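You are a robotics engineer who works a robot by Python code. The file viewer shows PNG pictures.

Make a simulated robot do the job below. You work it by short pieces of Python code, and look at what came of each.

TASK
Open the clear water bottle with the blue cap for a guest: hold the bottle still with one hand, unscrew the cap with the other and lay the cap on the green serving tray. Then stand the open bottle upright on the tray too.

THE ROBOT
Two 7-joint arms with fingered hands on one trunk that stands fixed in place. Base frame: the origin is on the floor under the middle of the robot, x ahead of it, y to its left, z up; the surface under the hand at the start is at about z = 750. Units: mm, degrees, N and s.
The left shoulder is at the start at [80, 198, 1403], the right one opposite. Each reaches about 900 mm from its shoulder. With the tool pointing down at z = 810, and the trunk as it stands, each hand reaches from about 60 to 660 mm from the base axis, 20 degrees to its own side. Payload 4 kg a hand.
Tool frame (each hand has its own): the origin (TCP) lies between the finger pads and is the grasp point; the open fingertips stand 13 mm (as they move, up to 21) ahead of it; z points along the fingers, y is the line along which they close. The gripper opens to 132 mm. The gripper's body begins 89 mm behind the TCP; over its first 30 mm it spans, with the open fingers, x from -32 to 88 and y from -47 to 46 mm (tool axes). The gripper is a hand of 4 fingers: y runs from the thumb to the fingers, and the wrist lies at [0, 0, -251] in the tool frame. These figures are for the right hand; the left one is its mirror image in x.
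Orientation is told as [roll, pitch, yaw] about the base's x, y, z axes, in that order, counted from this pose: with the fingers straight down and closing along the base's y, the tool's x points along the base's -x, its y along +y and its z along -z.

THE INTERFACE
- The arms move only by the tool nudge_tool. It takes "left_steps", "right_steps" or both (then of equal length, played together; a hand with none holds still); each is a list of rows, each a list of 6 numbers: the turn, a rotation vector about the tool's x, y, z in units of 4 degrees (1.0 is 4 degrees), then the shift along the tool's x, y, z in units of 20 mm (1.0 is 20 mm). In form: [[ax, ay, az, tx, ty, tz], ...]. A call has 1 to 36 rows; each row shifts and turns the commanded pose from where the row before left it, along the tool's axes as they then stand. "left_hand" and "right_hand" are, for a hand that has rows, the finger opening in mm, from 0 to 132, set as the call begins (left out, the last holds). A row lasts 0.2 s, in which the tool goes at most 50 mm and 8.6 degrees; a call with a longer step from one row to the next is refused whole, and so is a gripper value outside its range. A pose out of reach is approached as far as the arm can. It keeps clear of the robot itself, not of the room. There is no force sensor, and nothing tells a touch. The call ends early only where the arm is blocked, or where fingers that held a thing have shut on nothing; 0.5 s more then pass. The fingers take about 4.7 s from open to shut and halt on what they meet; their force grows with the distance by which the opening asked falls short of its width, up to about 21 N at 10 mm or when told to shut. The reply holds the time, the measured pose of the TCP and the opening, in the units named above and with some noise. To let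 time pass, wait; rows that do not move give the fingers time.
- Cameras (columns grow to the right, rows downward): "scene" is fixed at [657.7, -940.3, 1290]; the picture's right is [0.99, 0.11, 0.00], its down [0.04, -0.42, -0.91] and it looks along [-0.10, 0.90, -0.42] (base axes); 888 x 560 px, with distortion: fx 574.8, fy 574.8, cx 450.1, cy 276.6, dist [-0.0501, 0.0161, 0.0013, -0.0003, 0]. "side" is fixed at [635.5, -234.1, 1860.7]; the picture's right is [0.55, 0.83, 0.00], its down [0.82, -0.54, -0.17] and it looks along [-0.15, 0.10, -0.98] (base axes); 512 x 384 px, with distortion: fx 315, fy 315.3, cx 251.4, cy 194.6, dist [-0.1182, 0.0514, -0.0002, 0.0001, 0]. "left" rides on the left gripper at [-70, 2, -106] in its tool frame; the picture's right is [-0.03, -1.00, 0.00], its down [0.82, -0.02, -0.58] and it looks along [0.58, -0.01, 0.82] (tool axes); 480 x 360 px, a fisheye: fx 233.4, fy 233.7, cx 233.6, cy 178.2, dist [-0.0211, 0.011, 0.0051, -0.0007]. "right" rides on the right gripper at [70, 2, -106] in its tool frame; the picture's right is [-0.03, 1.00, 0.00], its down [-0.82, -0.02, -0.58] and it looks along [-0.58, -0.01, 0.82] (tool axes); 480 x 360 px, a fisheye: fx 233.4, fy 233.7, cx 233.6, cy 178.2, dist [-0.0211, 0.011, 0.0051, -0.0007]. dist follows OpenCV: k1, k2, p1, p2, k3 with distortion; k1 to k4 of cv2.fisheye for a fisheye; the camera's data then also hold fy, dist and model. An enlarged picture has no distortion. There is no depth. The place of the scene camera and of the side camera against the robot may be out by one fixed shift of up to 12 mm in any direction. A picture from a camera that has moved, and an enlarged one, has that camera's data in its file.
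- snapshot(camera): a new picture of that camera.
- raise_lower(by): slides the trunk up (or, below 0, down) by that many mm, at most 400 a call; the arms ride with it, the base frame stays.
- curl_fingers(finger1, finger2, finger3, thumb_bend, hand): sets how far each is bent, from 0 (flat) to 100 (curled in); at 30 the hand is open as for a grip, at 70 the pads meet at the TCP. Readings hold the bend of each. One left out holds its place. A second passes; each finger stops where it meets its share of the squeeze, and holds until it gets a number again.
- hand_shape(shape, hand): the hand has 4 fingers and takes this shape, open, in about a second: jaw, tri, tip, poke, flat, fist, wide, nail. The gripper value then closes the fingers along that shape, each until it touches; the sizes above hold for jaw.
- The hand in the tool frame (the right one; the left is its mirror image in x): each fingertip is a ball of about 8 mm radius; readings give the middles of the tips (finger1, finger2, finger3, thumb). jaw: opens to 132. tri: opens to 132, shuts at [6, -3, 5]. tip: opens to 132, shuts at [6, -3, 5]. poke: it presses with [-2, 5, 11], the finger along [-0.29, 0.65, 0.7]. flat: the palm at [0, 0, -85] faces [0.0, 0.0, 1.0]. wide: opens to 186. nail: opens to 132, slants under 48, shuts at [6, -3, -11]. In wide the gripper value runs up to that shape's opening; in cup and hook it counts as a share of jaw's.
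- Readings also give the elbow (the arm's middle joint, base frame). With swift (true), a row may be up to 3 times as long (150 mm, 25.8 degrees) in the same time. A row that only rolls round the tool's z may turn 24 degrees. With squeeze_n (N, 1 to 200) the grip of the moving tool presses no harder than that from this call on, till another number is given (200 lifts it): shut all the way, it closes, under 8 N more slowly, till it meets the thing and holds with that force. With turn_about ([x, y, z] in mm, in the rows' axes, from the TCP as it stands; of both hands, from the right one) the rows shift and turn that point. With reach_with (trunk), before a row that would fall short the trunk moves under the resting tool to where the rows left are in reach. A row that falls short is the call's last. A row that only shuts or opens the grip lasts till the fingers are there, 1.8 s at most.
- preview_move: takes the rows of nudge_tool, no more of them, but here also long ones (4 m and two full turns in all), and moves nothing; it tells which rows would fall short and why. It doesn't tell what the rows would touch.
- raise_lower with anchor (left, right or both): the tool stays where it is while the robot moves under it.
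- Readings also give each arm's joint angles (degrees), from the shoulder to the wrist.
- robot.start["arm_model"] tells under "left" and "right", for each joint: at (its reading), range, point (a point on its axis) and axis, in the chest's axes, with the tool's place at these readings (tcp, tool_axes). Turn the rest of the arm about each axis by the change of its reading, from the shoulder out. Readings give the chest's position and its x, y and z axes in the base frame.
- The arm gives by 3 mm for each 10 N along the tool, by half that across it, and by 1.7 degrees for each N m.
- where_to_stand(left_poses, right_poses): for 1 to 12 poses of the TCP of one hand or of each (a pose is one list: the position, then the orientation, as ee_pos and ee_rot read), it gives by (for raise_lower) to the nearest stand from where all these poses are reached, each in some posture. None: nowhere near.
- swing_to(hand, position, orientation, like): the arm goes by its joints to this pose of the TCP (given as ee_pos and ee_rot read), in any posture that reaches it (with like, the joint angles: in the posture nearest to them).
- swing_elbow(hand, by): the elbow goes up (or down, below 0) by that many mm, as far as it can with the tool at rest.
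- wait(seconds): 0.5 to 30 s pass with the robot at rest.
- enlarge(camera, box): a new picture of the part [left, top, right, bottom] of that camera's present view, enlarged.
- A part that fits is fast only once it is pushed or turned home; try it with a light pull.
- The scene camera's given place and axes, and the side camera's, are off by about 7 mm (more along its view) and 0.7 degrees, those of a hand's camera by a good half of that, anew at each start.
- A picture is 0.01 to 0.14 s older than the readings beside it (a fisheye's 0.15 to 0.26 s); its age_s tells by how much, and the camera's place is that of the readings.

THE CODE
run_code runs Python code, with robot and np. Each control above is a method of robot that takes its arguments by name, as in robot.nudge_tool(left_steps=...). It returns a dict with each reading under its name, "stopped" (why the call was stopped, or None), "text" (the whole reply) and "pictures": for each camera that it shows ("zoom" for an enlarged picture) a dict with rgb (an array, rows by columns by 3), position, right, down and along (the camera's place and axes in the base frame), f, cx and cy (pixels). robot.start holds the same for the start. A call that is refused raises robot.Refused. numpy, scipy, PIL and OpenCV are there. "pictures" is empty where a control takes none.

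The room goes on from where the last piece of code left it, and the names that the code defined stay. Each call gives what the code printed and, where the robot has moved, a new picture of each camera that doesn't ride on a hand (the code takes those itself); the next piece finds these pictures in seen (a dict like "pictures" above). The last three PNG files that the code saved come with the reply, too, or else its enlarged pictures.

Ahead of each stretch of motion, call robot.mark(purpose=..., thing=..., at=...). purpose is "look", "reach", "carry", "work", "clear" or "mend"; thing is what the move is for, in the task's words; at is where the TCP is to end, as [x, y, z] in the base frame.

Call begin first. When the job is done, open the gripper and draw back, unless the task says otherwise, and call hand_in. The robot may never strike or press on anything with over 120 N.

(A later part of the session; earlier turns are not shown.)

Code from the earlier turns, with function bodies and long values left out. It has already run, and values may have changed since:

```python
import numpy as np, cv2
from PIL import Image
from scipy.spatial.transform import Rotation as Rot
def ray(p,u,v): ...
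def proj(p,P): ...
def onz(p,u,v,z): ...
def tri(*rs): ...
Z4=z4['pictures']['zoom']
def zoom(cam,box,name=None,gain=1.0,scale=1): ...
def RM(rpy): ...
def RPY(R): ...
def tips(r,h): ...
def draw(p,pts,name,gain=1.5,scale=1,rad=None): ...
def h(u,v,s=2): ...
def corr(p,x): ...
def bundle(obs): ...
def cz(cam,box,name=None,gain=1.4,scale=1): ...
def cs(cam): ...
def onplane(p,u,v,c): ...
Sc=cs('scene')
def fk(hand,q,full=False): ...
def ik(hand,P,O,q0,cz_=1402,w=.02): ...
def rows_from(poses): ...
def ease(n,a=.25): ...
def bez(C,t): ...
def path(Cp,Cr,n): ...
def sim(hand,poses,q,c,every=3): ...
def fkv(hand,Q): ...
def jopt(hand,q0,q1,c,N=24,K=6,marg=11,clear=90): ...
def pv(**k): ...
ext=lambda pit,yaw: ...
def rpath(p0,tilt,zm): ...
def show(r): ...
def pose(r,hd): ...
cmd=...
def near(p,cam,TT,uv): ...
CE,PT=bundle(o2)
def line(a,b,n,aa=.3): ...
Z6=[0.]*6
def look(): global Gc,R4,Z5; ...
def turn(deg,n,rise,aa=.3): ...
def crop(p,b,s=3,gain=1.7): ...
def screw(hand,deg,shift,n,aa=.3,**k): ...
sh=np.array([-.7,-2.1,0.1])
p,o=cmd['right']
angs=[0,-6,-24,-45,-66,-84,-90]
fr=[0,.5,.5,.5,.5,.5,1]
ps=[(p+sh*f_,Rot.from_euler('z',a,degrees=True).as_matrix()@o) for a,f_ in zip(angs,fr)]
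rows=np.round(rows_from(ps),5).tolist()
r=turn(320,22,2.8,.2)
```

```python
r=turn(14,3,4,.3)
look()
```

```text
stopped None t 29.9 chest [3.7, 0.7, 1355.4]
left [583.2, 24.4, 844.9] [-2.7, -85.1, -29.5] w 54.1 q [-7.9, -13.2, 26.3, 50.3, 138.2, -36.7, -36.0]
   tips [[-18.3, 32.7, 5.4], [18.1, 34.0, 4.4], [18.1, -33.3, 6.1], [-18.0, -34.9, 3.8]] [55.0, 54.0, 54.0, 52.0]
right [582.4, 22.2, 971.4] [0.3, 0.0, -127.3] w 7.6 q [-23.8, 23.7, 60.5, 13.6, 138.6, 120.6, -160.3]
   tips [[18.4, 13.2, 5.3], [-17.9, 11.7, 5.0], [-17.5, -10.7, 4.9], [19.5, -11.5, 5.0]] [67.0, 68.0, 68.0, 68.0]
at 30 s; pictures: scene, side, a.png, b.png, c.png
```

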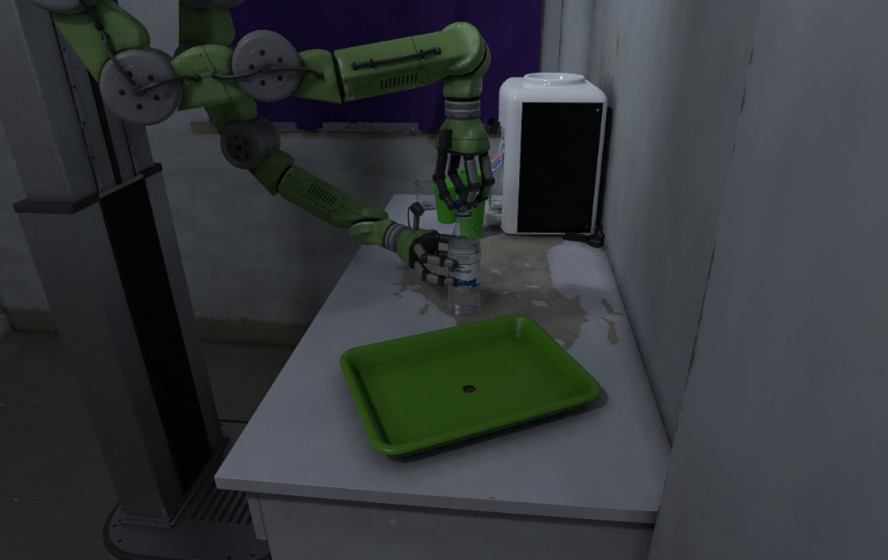

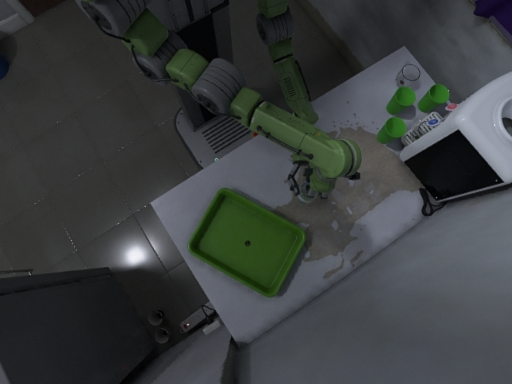

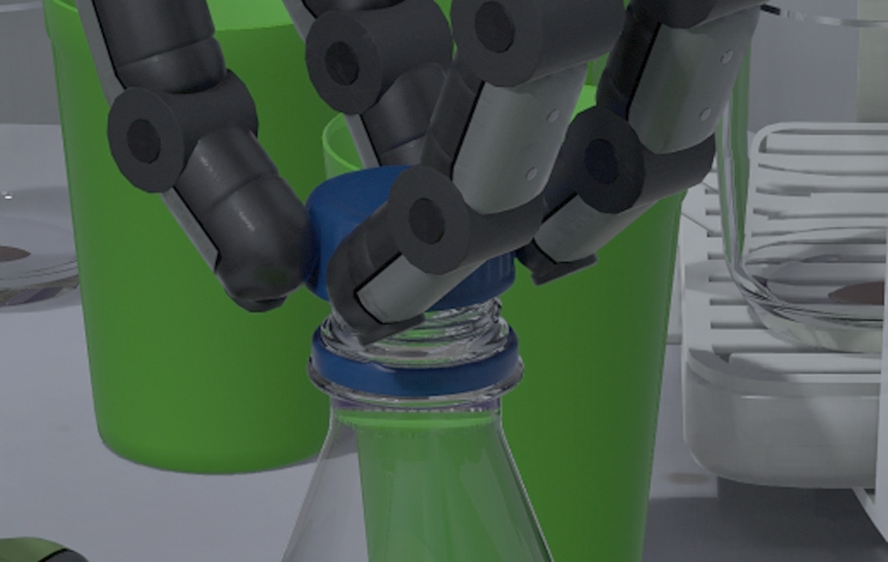

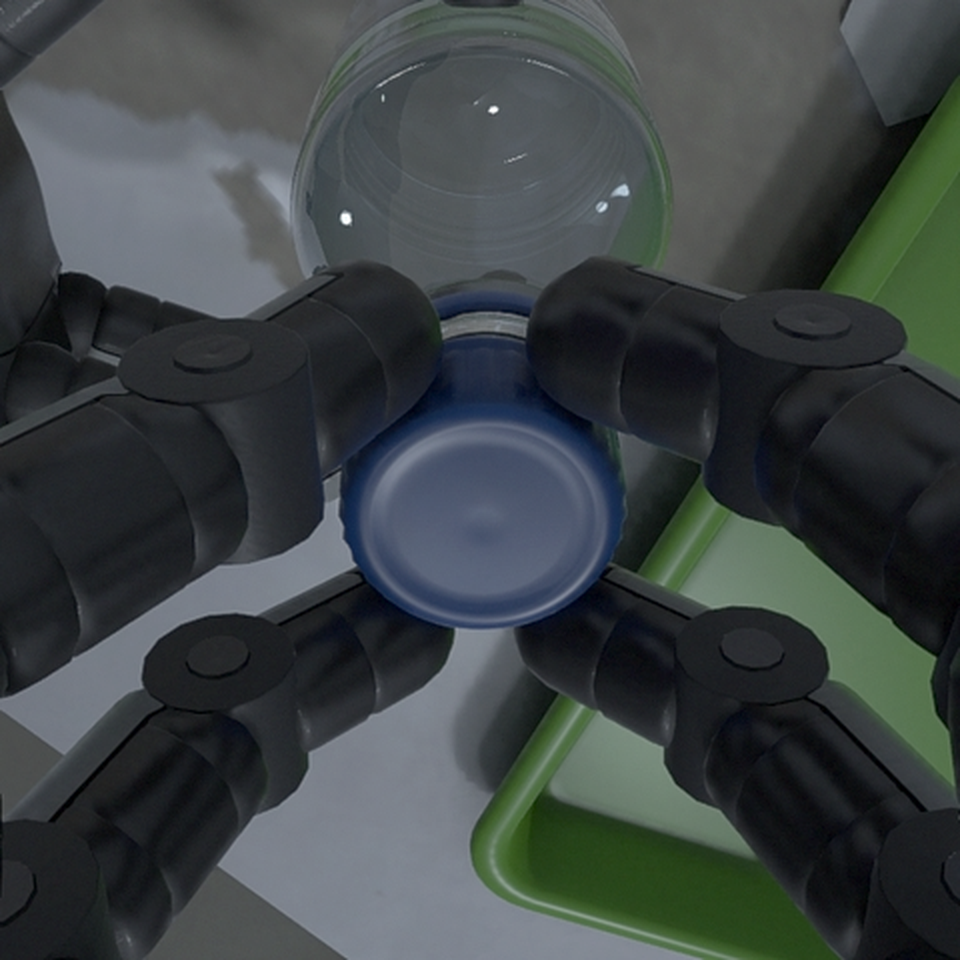

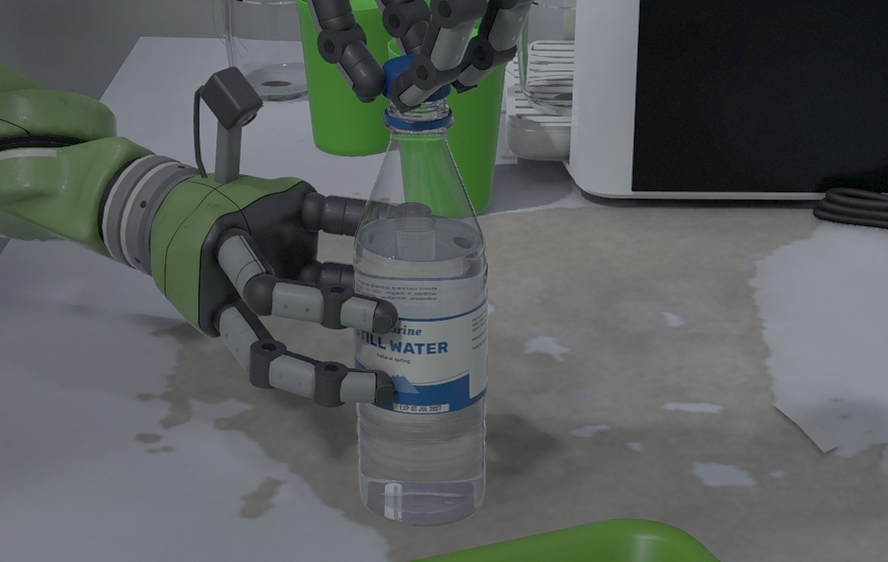

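```python
r=robot.nudge_tool(right_steps=[Z6],right_hand=4,squeeze_n=8);show(r)
look()
```

```text
stopped None t 30.6 chest [3.7, 0.7, 1355.4]
left [583.2, 24.4, 844.9] [-2.7, -85.1, -29.5] w 54.1 q [-7.9, -13.2, 26.3, 50.3, 138.2, -36.7, -36.0]
   tips [[-18.3, 32.7, 5.4], [18.1, 34.0, 4.4], [18.1, -33.3, 6.1], [-18.0, -34.9, 3.8]] [55.0, 54.0, 54.0, 52.0]
right [582.5, 22.1, 971.4] [0.3, 0.0, -127.4] w 7.3 q [-23.7, 23.7, 60.5, 13.6, 138.6, 120.6, -160.2]
   tips [[17.8, 11.3, 4.9], [-17.1, 9.4, 3.5], [-18.0, -8.9, 3.8], [19.4, -9.4, 3.6]] [68.0, 70.0, 70.0, 68.0]
at 31 s; pictures: scene, side, a.png, b.png, c.png
```

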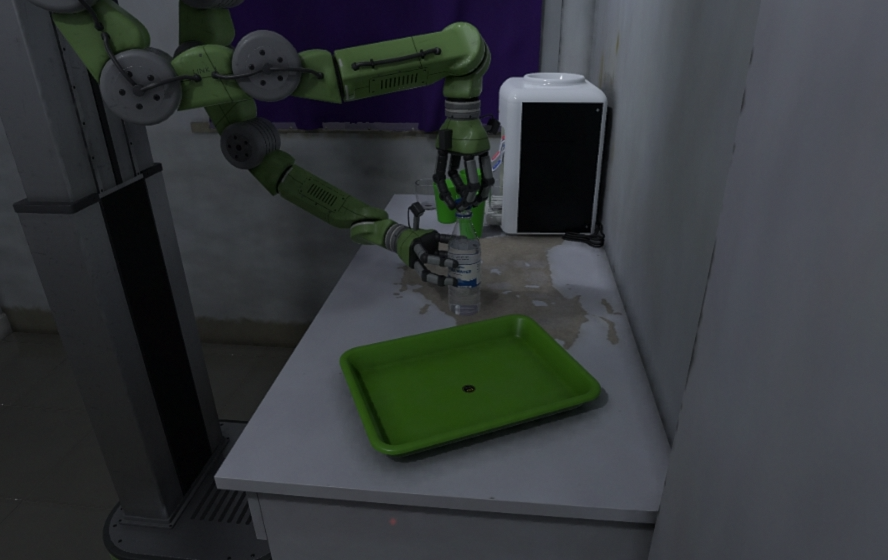

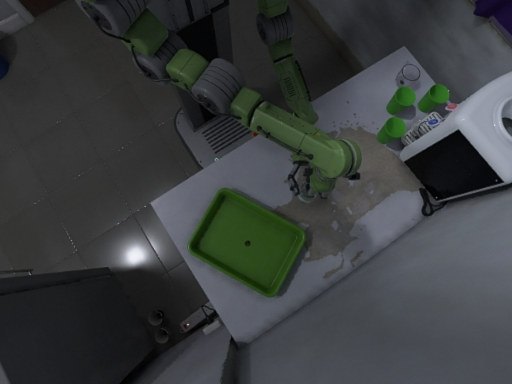

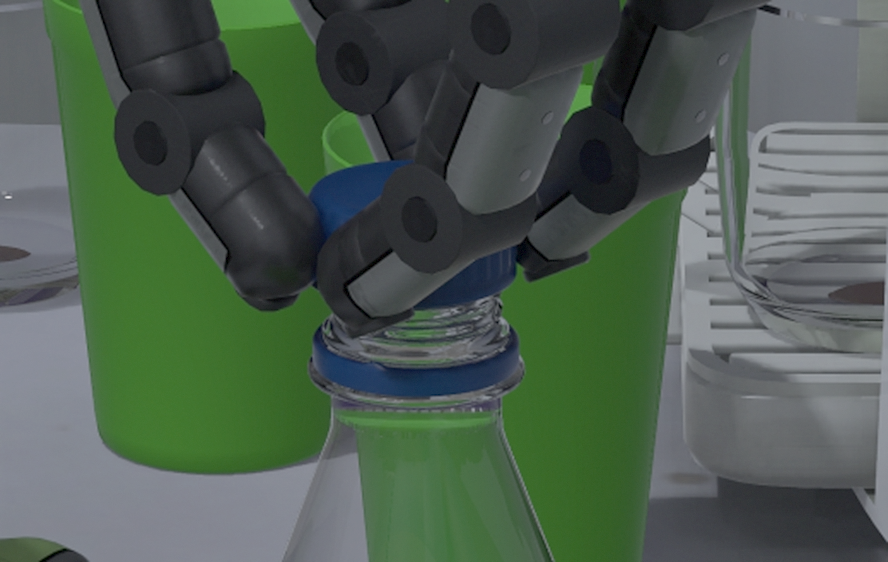

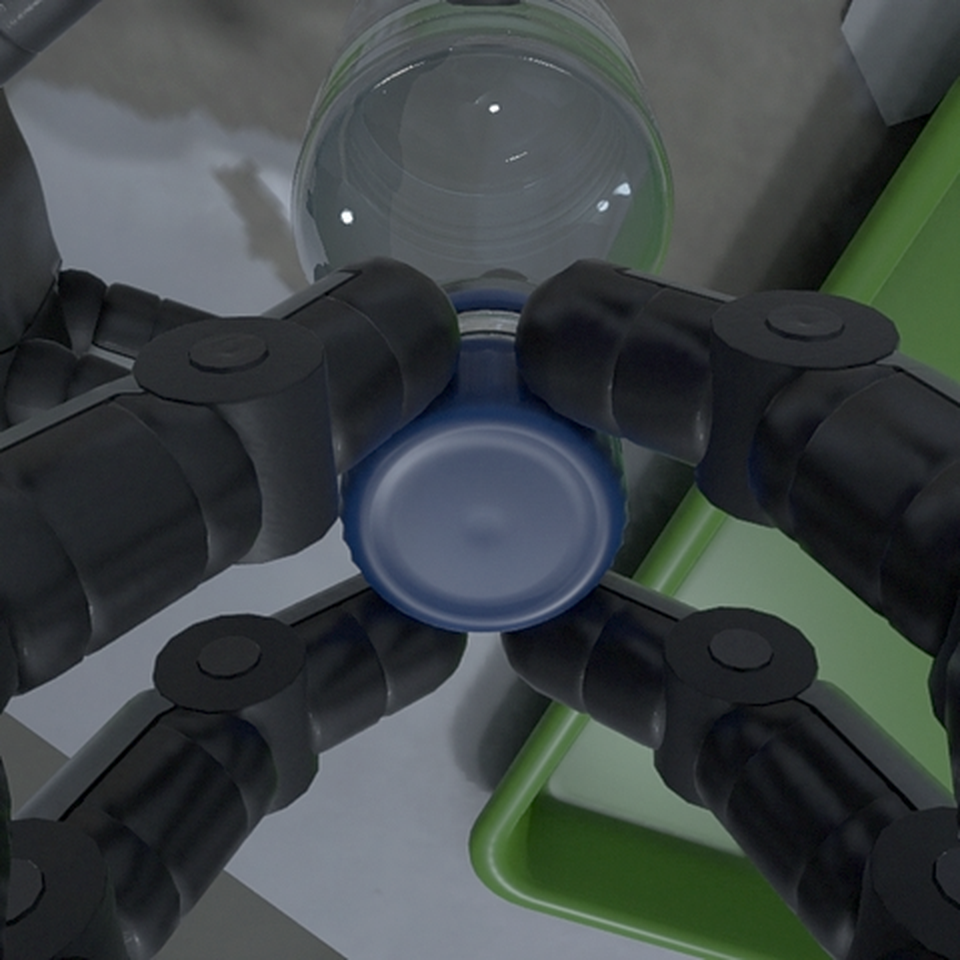

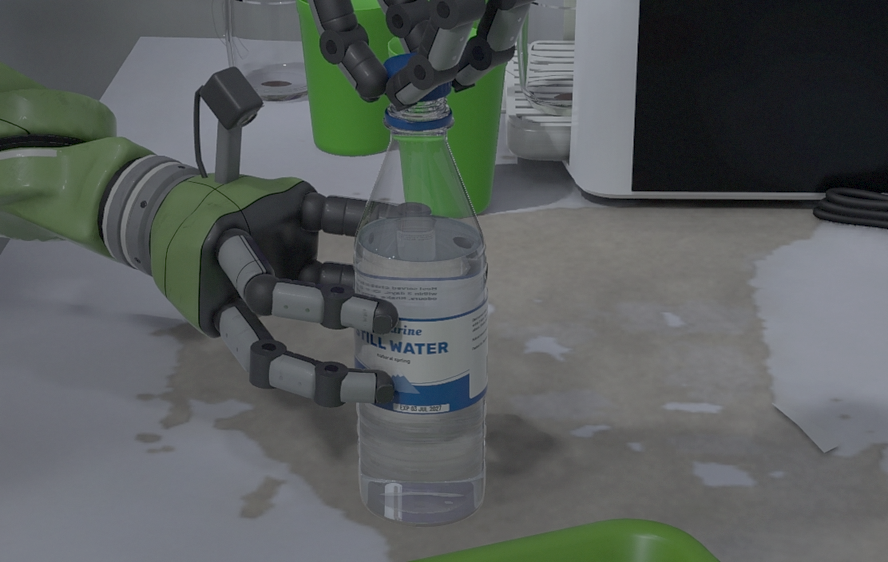

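```python
Z4c=corr(Z4,CE['side'])
FL=np.array([onz(Z4c,*h(*uv),753) for uv in [(405,210),(288,432),(605,612),(722,383)]]);print(FL,FL.mean(0))
capT=np.array([552.,-292,778])
p,o=pose(r,'right');cmd['right']=(p,o)
from scipy.interpolate import CubicSpline
def arc(Cp,n,aa=.3):
    tt=np.linspace(0,1,400);B_=np.array([bez(Cp,t) for t in tt]);s=np.r_[0,np.cumsum(np.linalg.norm(np.diff(B_,axis=0),axis=1))];s/=s[-1]
    e=ease(n,aa);return [bez(Cp,np.interp(x,s,tt)) for x in e],e
up=[(p+[0,0,z],o) for z in (0,4,11)]
p1=p+[0,0,11]
Ps,e=arc([p1,p1+[0,0,45],p1+[-5,-60,45],capT+[0,20,250],capT+[0,0,110],capT],20,.28)
PR=up+[(q,RM([0,0,-127.4-55*np.clip(t*1.15,0,1)])) for q,t in list(zip(Ps,e))[1:]]
print(np.array([a for a,_ in PR]))
chk=pv(right_steps=rows_from(PR));print(chk)
if chk==['every row is in reach']:
    robot.mark(purpose='carry',thing='the blue cap to the green serving tray',at=[552.,-292.,767.])
    r=robot.nudge_tool(right_steps=rows_from(PR));cmd['right']=PR[-1];show(r)
    u,v=proj(Sc,capT)[0]
    Gc=cz('scene',[int(u-55),int(v-35),int(u+55),int(v+35)],'a.png',1.8)
    R4=cz('right',[150,90,320,240],'b.png',1.4,2)
    Z5=cz('scene',[400,185,540,325],'c.png',1.6)
```

```text
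[[ 432.3 -208.6  753. ]
 [ 531.2 -381.8  753. ]
 [ 783.3 -249.9  753. ]
 [ 689.1  -73.4  753. ]] [ 609.  -228.4  753. ]
[[ 582.5   22.1  971.4]
 [ 582.5   22.1  975.4]
 [ 582.5   22.1  982.4]
 [ 582.5   21.9  986.5]
 [ 582.1   17.7  997.8]
 [ 580.7    2.4 1008.7]
 [ 578.3  -21.4 1014.2]
 [ 575.5  -49.4 1015.3]
 [ 572.6  -78.8 1013. ]
 [ 569.7 -107.9 1008. ]
 [ 566.8 -136.3 1000.4]
 [ 564.  -164.   990.1]
 [ 561.4 -190.4  976.9]
 [ 559.  -215.   960.7]
 [ 556.8 -237.1  941.2]
 [ 555.  -256.   918.4]
 [ 553.7 -270.9  892.9]
 [ 552.8 -281.5  865.3]
 [ 552.3 -287.8  837.8]
 [ 552.1 -290.8  813.3]
 [ 552.  -291.8  794.2]
 [ 552.  -292.   782.1]
 [ 552.  -292.   778. ]]
['every row is in reach']
stopped None t 36.1 chest [3.6, -0.7, 1355.6]
left [583.4, 25.1, 844.8] [-1.6, -84.9, -30.6] w 54.1 q [-7.8, -13.2, 26.3, 50.3, 138.2, -36.7, -36.0]
   tips [[-18.3, 32.7, 5.4], [18.1, 34.0, 4.4], [18.1, -33.3, 6.1], [-18.6, -34.6, 5.5]] [55.0, 54.0, 54.0, 52.0]
right [553.8, -291.7, 778.2] [0.0, -0.4, 178.0] w 4.1 q [11.3, 10.5, 44.0, 25.1, 151.2, 95.6, -128.1]
   tips [[18.1, 11.8, 5.5], [-17.5, 10.3, 5.5], [-18.1, -11.4, 4.1], [18.9, -10.4, 6.4]] [67.0, 68.0, 68.0, 69.0]
at 36 s; pictures: scene, side, a.png, b.png, c.png
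```

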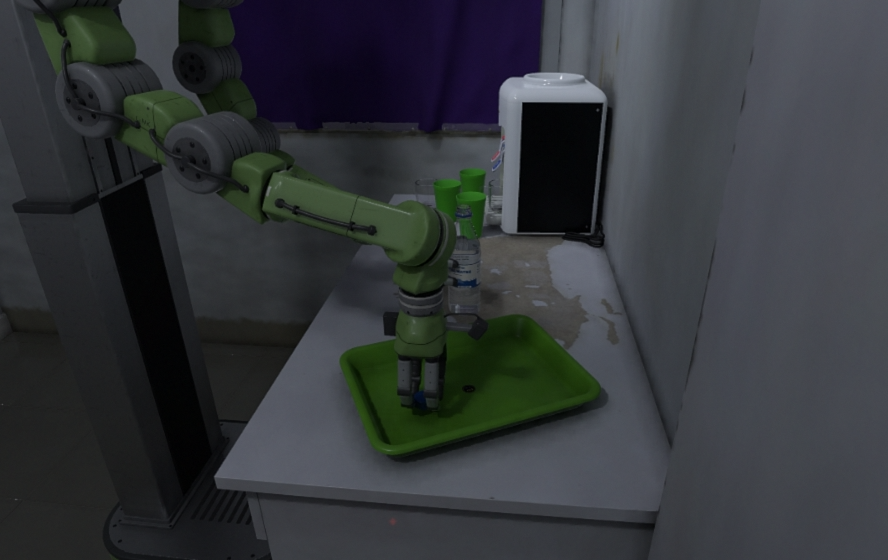

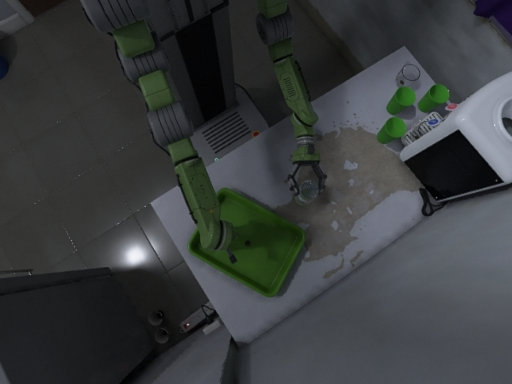

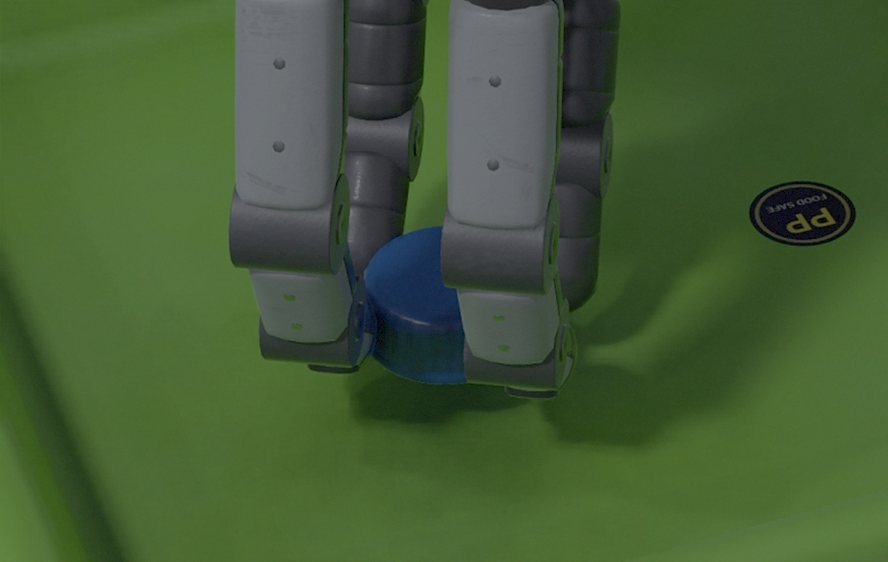

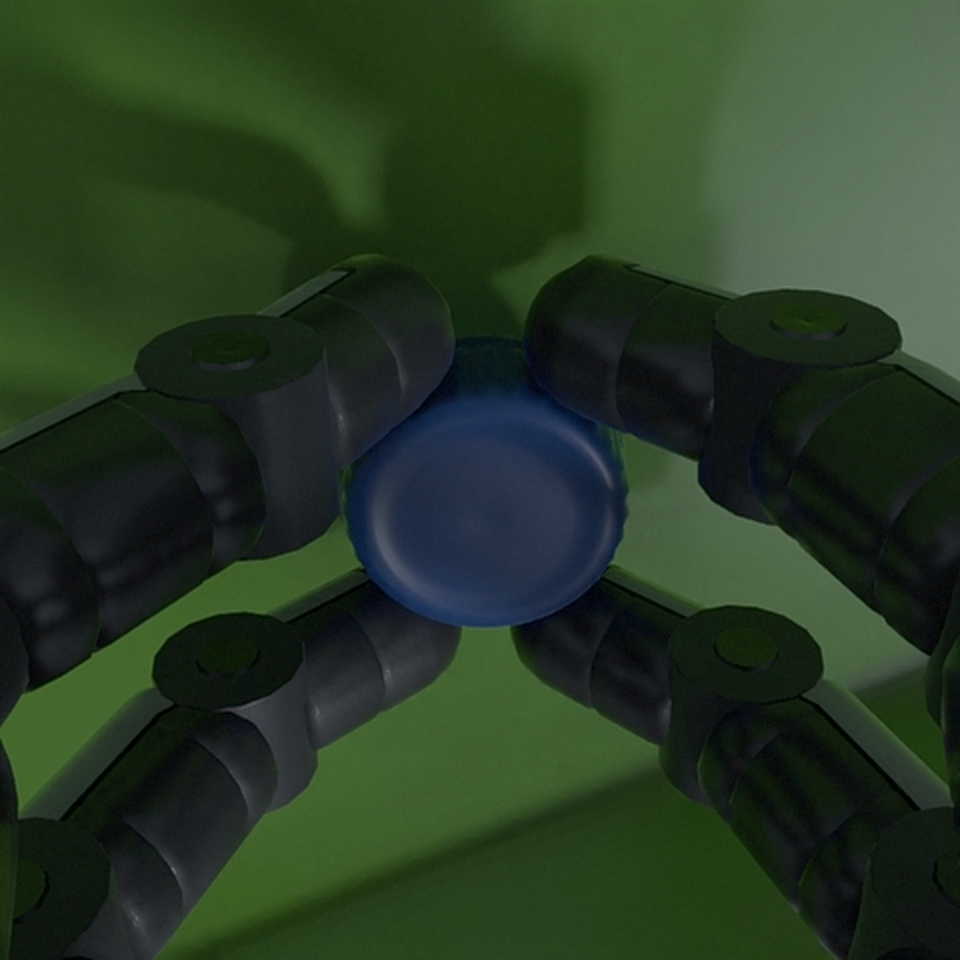

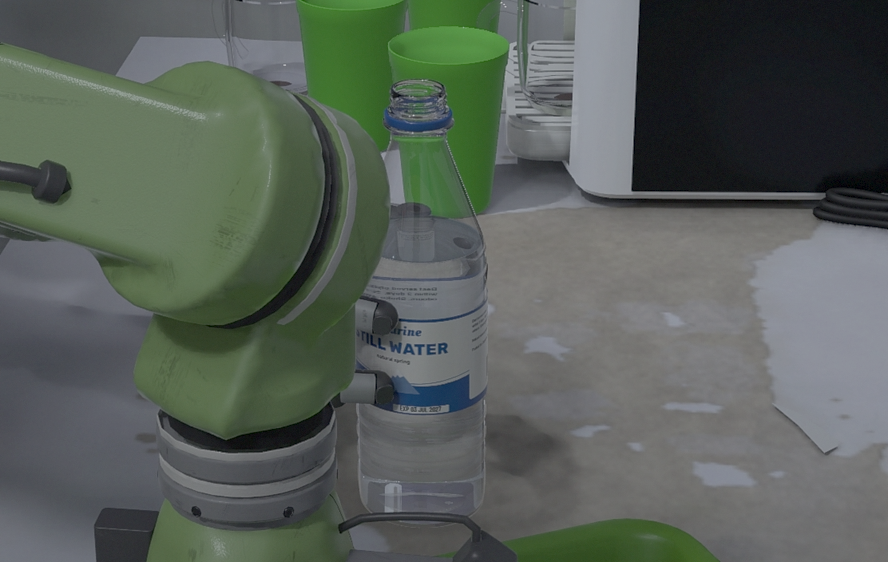

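```python
r=screw('right',0,[0,0,-11],3)
robot.mark(purpose='clear',thing='the blue cap',at=[554.,-292.,767.])
r=robot.nudge_tool(right_steps=[Z6],right_hand=32);show(r)
Gc=cz('scene',[int(u-55),int(v-35),int(u+55),int(v+35)],'a.png',1.8)
R4=cz('right',[150,90,320,240],'b.png',1.4,2)
Sd=cz('side',[270,155,350,225],'c.png',1.6,2)
```

```text
stopped None t 37.0 chest [3.6, -0.8, 1355.6]
left [583.3, 25.1, 844.8] [-1.4, -85.0, -30.9] w 54.1 q [-7.8, -13.2, 26.3, 50.3, 138.2, -36.7, -36.0]
   tips [[-18.3, 32.7, 5.4], [18.1, 34.0, 4.4], [18.1, -33.3, 6.1], [-18.6, -34.6, 5.5]] [55.0, 54.0, 54.0, 52.0]
right [554.1, -291.3, 768.2] [0.0, -0.4, 178.0] w 4.1 q [11.3, 12.0, 41.4, 24.5, 152.1, 93.3, -127.2]
   tips [[18.1, 11.8, 5.5], [-17.5, 10.3, 5.5], [-18.1, -11.4, 4.1], [18.9, -10.4, 6.4]] [67.0, 68.0, 68.0, 69.0]
stopped None t 38.1 chest [3.6, -0.7, 1355.6]
left [583.3, 25.1, 844.8] [-1.6, -84.9, -30.6] w 54.1 q [-7.8, -13.2, 26.3, 50.3, 138.2, -36.7, -36.0]
   tips [[-18.3, 32.7, 5.4], [18.1, 34.0, 4.4], [18.1, -33.3, 6.1], [-18.6, -34.6, 5.5]] [55.0, 54.0, 54.0, 52.0]
right [553.9, -291.2, 768.2] [0.0, -0.4, 178.0] w 32.5 q [11.3, 11.9, 41.4, 24.6, 152.1, 93.4, -127.2]
   tips [[17.6, 24.0, 5.1], [-18.3, 23.9, 4.3], [-18.2, -23.8, 5.4], [17.4, -24.4, 4.8]] [61.0, 60.0, 60.0, 60.0]
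at 38 s; pictures: scene, side, a.png, b.png, c.png
```

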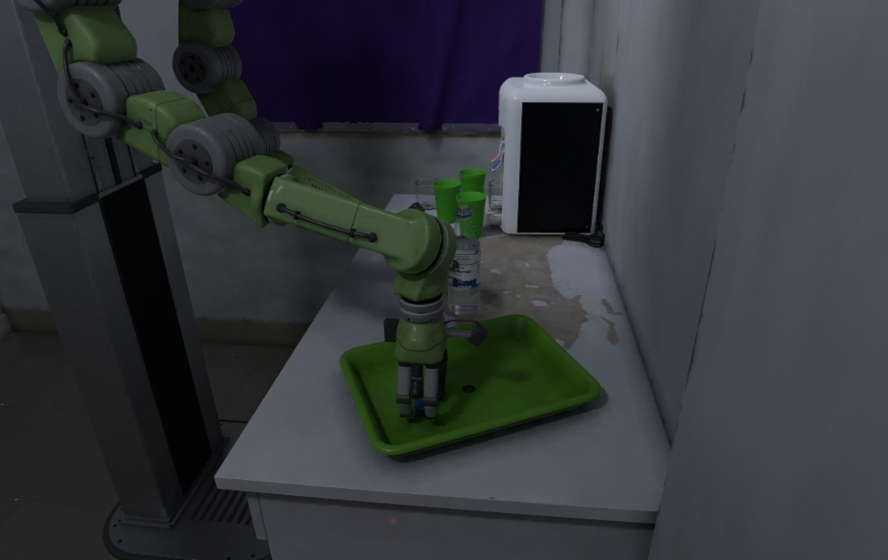

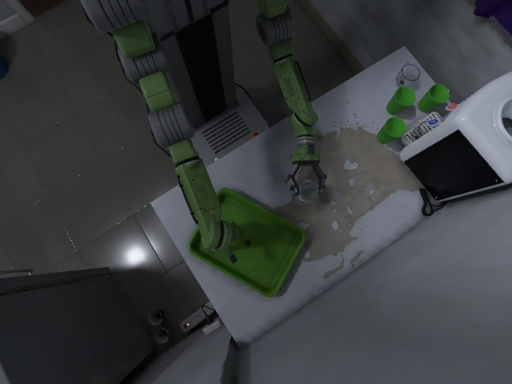

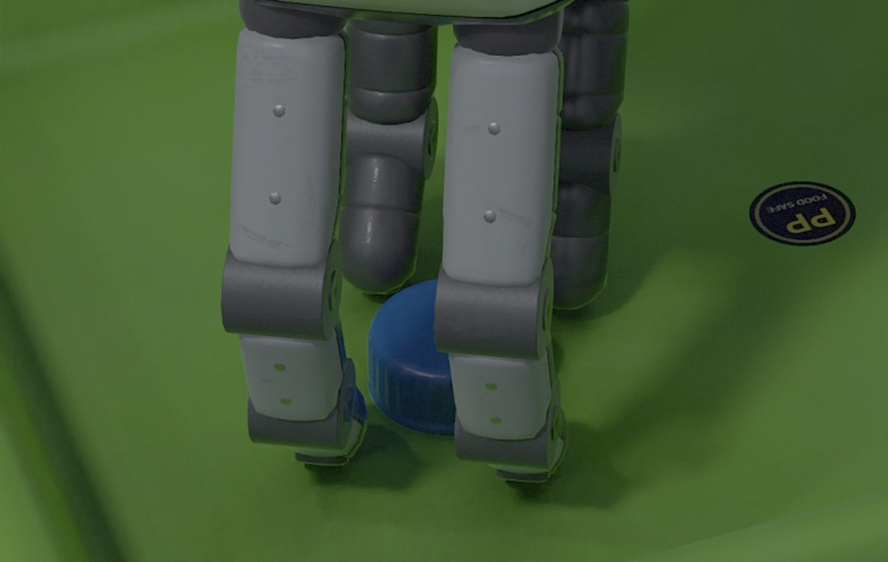

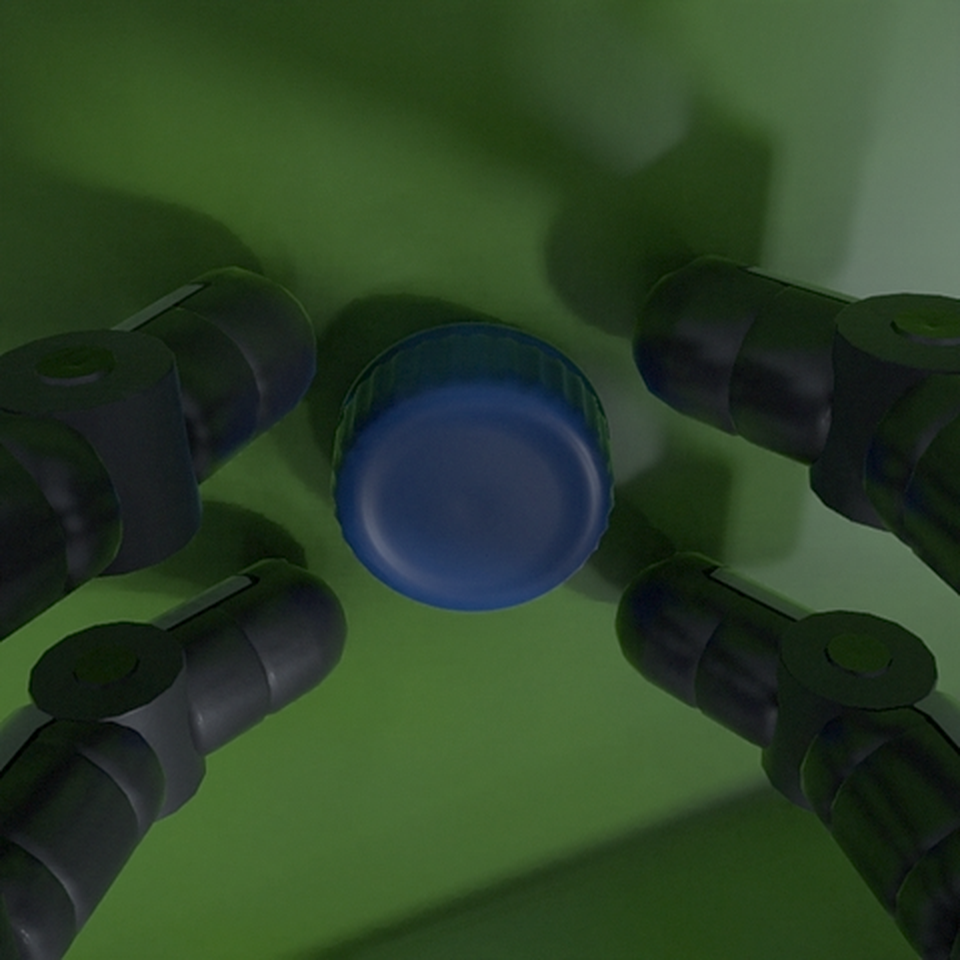

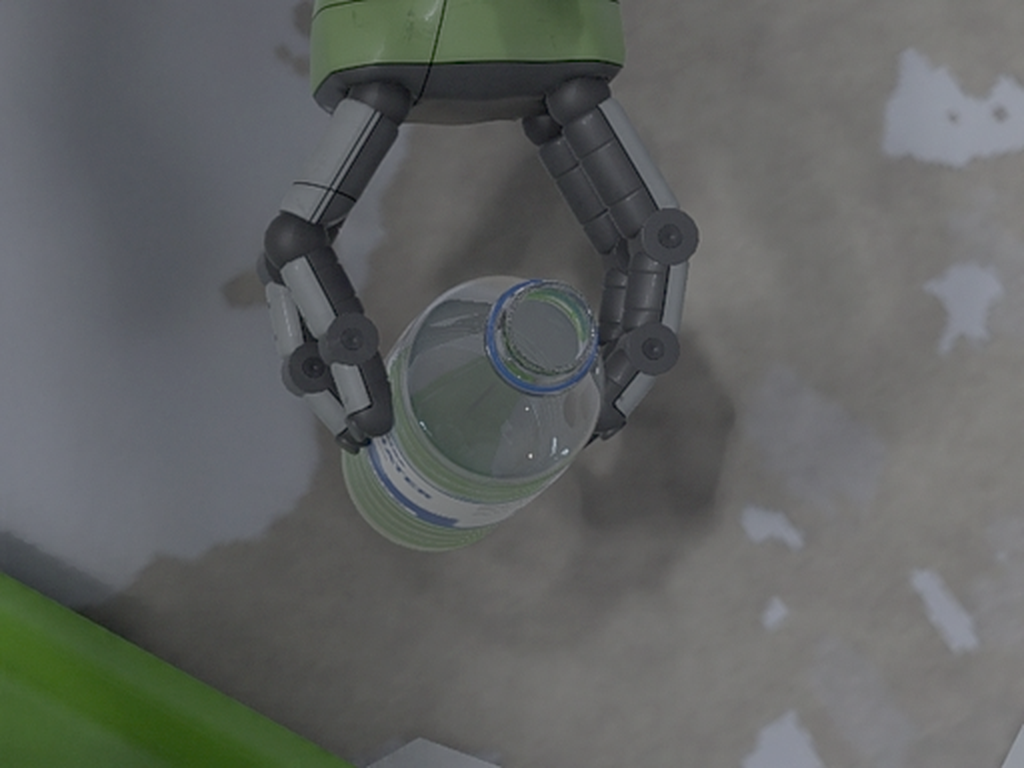

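```python
p,o=pose(r,'right')
park=np.array([465.,-385,950])
Ps,e=arc([p,p+[0,0,120],park],11,.35)
PR=[(p,o)]+[(q,RM([0,0,178-20*t])) for q,t in list(zip(Ps,e))[1:]]
chk=pv(right_steps=rows_from(PR));print(chk)
if chk==['every row is in reach']:
    robot.mark(purpose='clear',thing='the blue cap',at=[float(a) for a in park])
    r=robot.nudge_tool(right_steps=rows_from(PR),right_hand=80,squeeze_n=200);cmd['right']=PR[-1];show(r)
p,o=pose(r,'left')
def Rz(a): return Rot.from_euler('z',a,degrees=True).as_matrix()
def carry(T,dy,n=26):
    T=np.array([T[0],T[1],p[2]+10])
    Ps,e=arc([p,p+[0,0,85],p+[0,-25,90],T+[0,25,80],T+[0,0,75],T],n,.35)
    return [(q,Rz(dy*(3*t*t-2*t**3))@o) for q,t in zip(Ps,e)]
for T_,dy in (((612,-200),-23),((600,-200),-23),((600,-200),-16),((590,-200),-20)):
    PL=carry(T_,dy);print(T_,dy,pv(left_steps=rows_from(PL+[(PL[-1][0]-[0,0,12],PL[-1][1])])))
PL=carry((605,-200),-22)
sim('left',PL,np.array(r['left_joint angles']),1355,2)
```

```text
['every row is in reach']
stopped None t 40.7 chest [2.3, -1.0, 1347.7]
left [583.3, 25.0, 844.9] [-1.7, -85.0, -30.2] w 54.1 q [-7.8, -14.0, 26.5, 52.4, 135.8, -35.6, -33.9]
   tips [[-18.3, 32.7, 5.4], [18.1, 34.0, 4.4], [18.1, -33.3, 6.1], [-18.6, -34.6, 5.5]] [55.0, 54.0, 54.0, 53.0]
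right [464.2, -385.6, 946.4] [-0.4, 0.1, 158.1] w 78.8 q [26.3, -16.7, 84.4, 36.9, 132.3, 131.5, -142.3]
   tips [[18.7, 46.4, 5.1], [-18.3, 48.4, 4.8], [-18.2, -47.3, 4.6], [17.8, -47.8, 5.0]] [46.0, 46.0, 46.0, 46.0]
(612, -200) -23 ['every row is in reach']
(600, -200) -23 ['every row is in reach']
(600, -200) -16 ['every row is in reach']
(590, -200) -20 ['every row is in reach']
   0 [583.3  25.  844.9] [ -1.7 -85.  -30.2] [ -7.9 -12.1  24.5  51.1 138.2 -36.4 -36.1] 0.0
   2 [583.3  25.  850.6] [ -1.7 -85.  -30.2] [ -7.9 -13.3  25.8  51.9 136.7 -35.7 -34.7] 0.0
   4 [583.3  24.  866.8] [ -1.7 -85.  -30.5] [ -7.8 -16.5  29.9  53.9 131.9 -34.1 -30.3] 0.0
   6 [583.8  17.4 890.8] [ -1.7 -85.  -31.5] [ -8.3 -20.6  36.   55.5 125.1 -32.4 -23.7] 0.0
   8 [585.7  -4.  912.2] [ -1.7 -85.  -33.5] [-10.8 -22.6  41.1  55.5 119.7 -30.5 -18.5] 0.0
   10 [588.7 -34.9 922.9] [ -1.7 -85.  -36.3] [-14.1 -21.3  43.   53.7 117.2 -29.3 -16.2] 0.0
   12 [592.1 -67.4 927.3] [ -1.7 -85.  -39.5] [-17.2 -18.   42.8  50.9 116.2 -29.4 -15.1] 0.0
   14 [ 595.5 -100.3  927.9] [ -1.7 -85.  -42.9] [-19.9 -13.3  41.1  47.7 116.3 -30.2 -15. ] 0.0
   16 [ 598.9 -133.   925.1] [ -1.7 -85.  -46.1] [-22.5  -7.4  37.8  44.2 117.8 -31.3 -16.2] 0.0
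   18 [ 602.  -164.7  917.2] [ -1.7 -85.  -48.9] [-24.9   0.   32.1  40.5 121.4 -32.5 -19.7] 0.0
   20 [ 604.3 -189.5  899.8] [ -1.7 -85.  -50.9] [-26.8   9.   23.2  36.4 128.5 -34.7 -26.6] 0.0
   22 [ 604.9 -198.6  876.8] [ -1.7 -85.  -51.9] [-27.4  17.7  13.3  31.6 137.  -38.8 -34.3] 0.0
   24 [ 605.  -199.9  860.6] [ -1.7 -85.  -52.2] [-27.4  24.8   5.6  27.1 143.4 -42.9 -39.9] 0.0
   26 [ 605.  -200.   854.9] [ -1.7 -85.  -52.2] [-27.4  28.1   2.1  24.9 146.2 -44.9 -42.1] 0.0
at 41 s; pictures: scene, side
```

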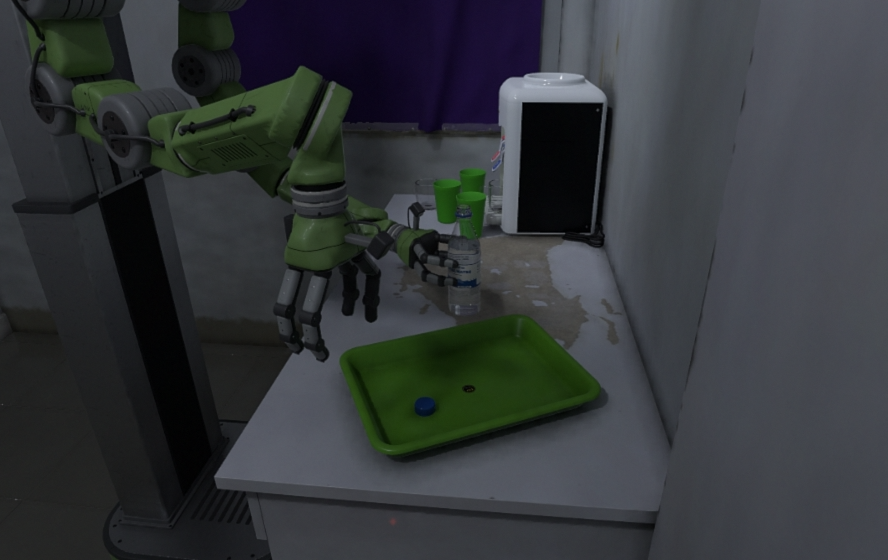

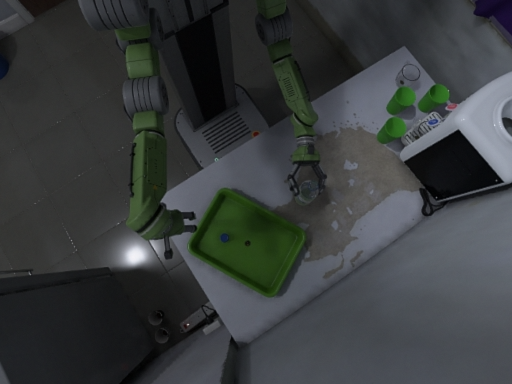

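```python
La=cz('left',[105,40,370,300]);Za=cz('scene',[400,185,540,325])
robot.mark(purpose='carry',thing='the open bottle to the green serving tray',at=[607.,-203.,847.])
pL0=p.copy();cmd['left']=(p,o)
r=screw('left',0,[0,0,15],4,squeeze_n=200)
Lb=cz('left',[105,40,370,300]);Zb=cz('scene',[400,185,540,325])
Image.fromarray(np.hstack([crop(La,[0,0,480,480],1.5,1.4),crop(Lb,[0,0,480,480],1.5,1.4)])).save('a.png')
Image.fromarray(np.hstack([crop(Za,[200,0,600,562],1.5),crop(Zb,[200,0,600,562],1.5)])).save('b.png')
```

```text
stopped None t 42.4 chest [4.2, 0.1, 1349.4]
left [584.1, 24.1, 858.4] [-0.9, -84.9, -31.2] w 54.1 q [-7.7, -16.9, 29.9, 54.5, 131.7, -34.1, -30.2]
   tips [[-18.3, 32.7, 5.4], [18.1, 34.0, 4.4], [18.1, -33.3, 6.1], [-18.6, -34.6, 5.5]] [55.0, 54.0, 54.0, 52.0]
right [464.3, -385.2, 946.4] [-0.3, 0.1, 158.1] w 78.8 q [26.2, -16.9, 84.5, 36.9, 132.2, 131.7, -142.3]
   tips [[18.7, 46.4, 5.1], [-18.3, 48.4, 4.8], [-18.2, -47.3, 4.6], [17.8, -47.8, 5.0]] [46.0, 46.0, 46.0, 46.0]
at 42 s; pictures: scene, side, a.png, b.png
```

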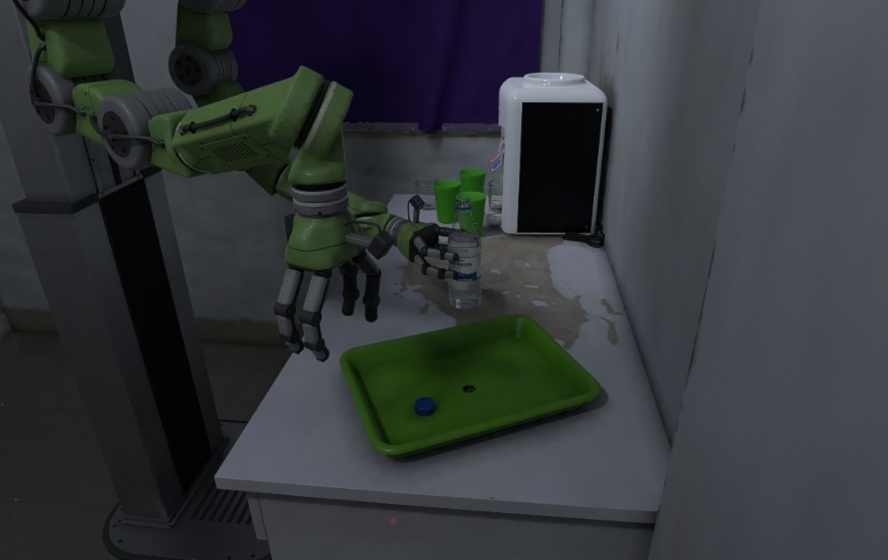

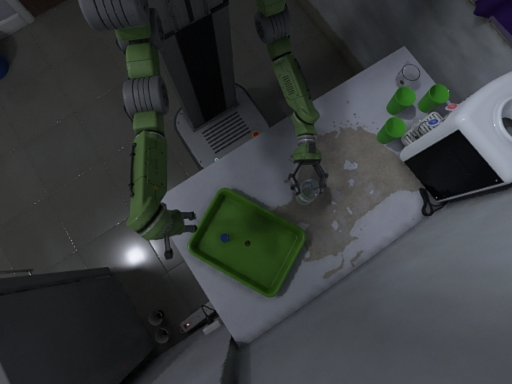

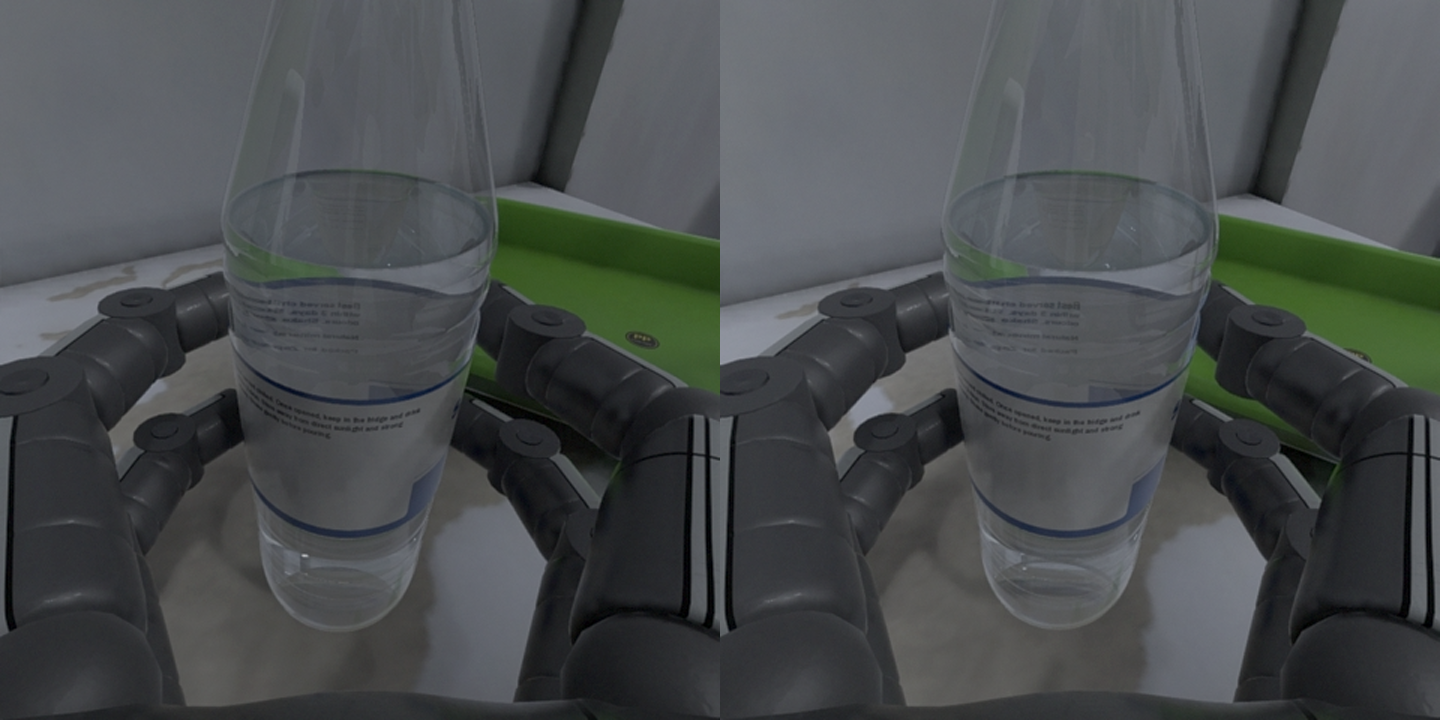

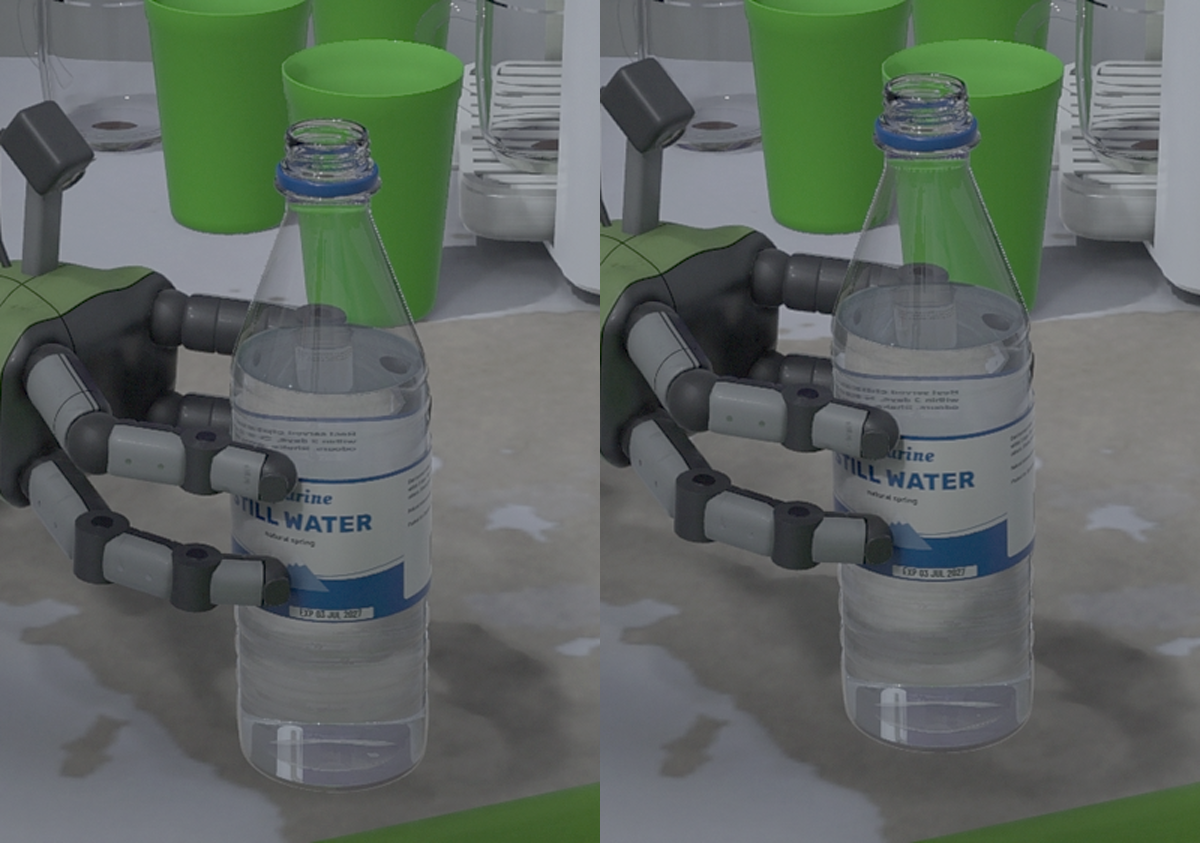

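```python
p,o=pose(r,'left')
T_=np.array([607.,-203,pL0[2]+10])
Ps,e=arc([p,p+[0,0,62],p+[0,-25,68],T_+[0,25,75],T_+[0,0,72],T_],24,.35)
PL=[(q,Rz(-22*(3*t*t-2*t**3))@Rot.from_euler('y',1.0*t,degrees=True).as_matrix()@o) for q,t in zip(Ps,e)]
chk=pv(left_steps=rows_from(PL));print(chk)
if chk==['every row is in reach']:
    r=robot.nudge_tool(left_steps=rows_from(PL));cmd['left']=PL[-1];show(r)
    Lb=cz('left',[105,40,370,300],'a.png',1.4,2);Zb=cz('scene',[390,245,550,405],'b.png',1.6)
    Rc=cs('right');draw(Rc,[T_],'c.png',1.3,2)
```

```text
['every row is in reach']
stopped None t 47.6 chest [3.4, -2.2, 1348.6]
left [606.4, -202.5, 856.3] [-5.0, -84.0, -49.0] w 54.1 q [-27.5, 22.4, 6.6, 31.8, 138.1, -39.9, -35.4]
   tips [[-18.3, 32.7, 5.4], [18.1, 34.0, 4.4], [18.1, -33.3, 6.1], [-18.6, -34.6, 5.5]] [55.0, 54.0, 54.0, 52.0]
right [464.4, -385.7, 946.1] [-0.3, 0.1, 158.1] w 78.8 q [26.2, -17.1, 84.7, 37.0, 132.1, 131.7, -142.4]
   tips [[18.7, 46.4, 5.1], [-18.3, 48.4, 4.8], [-18.2, -47.3, 4.6], [17.8, -47.8, 5.0]] [46.0, 46.0, 46.0, 46.0]
at 48 s; pictures: scene, side, a.png, b.png, c.png
```

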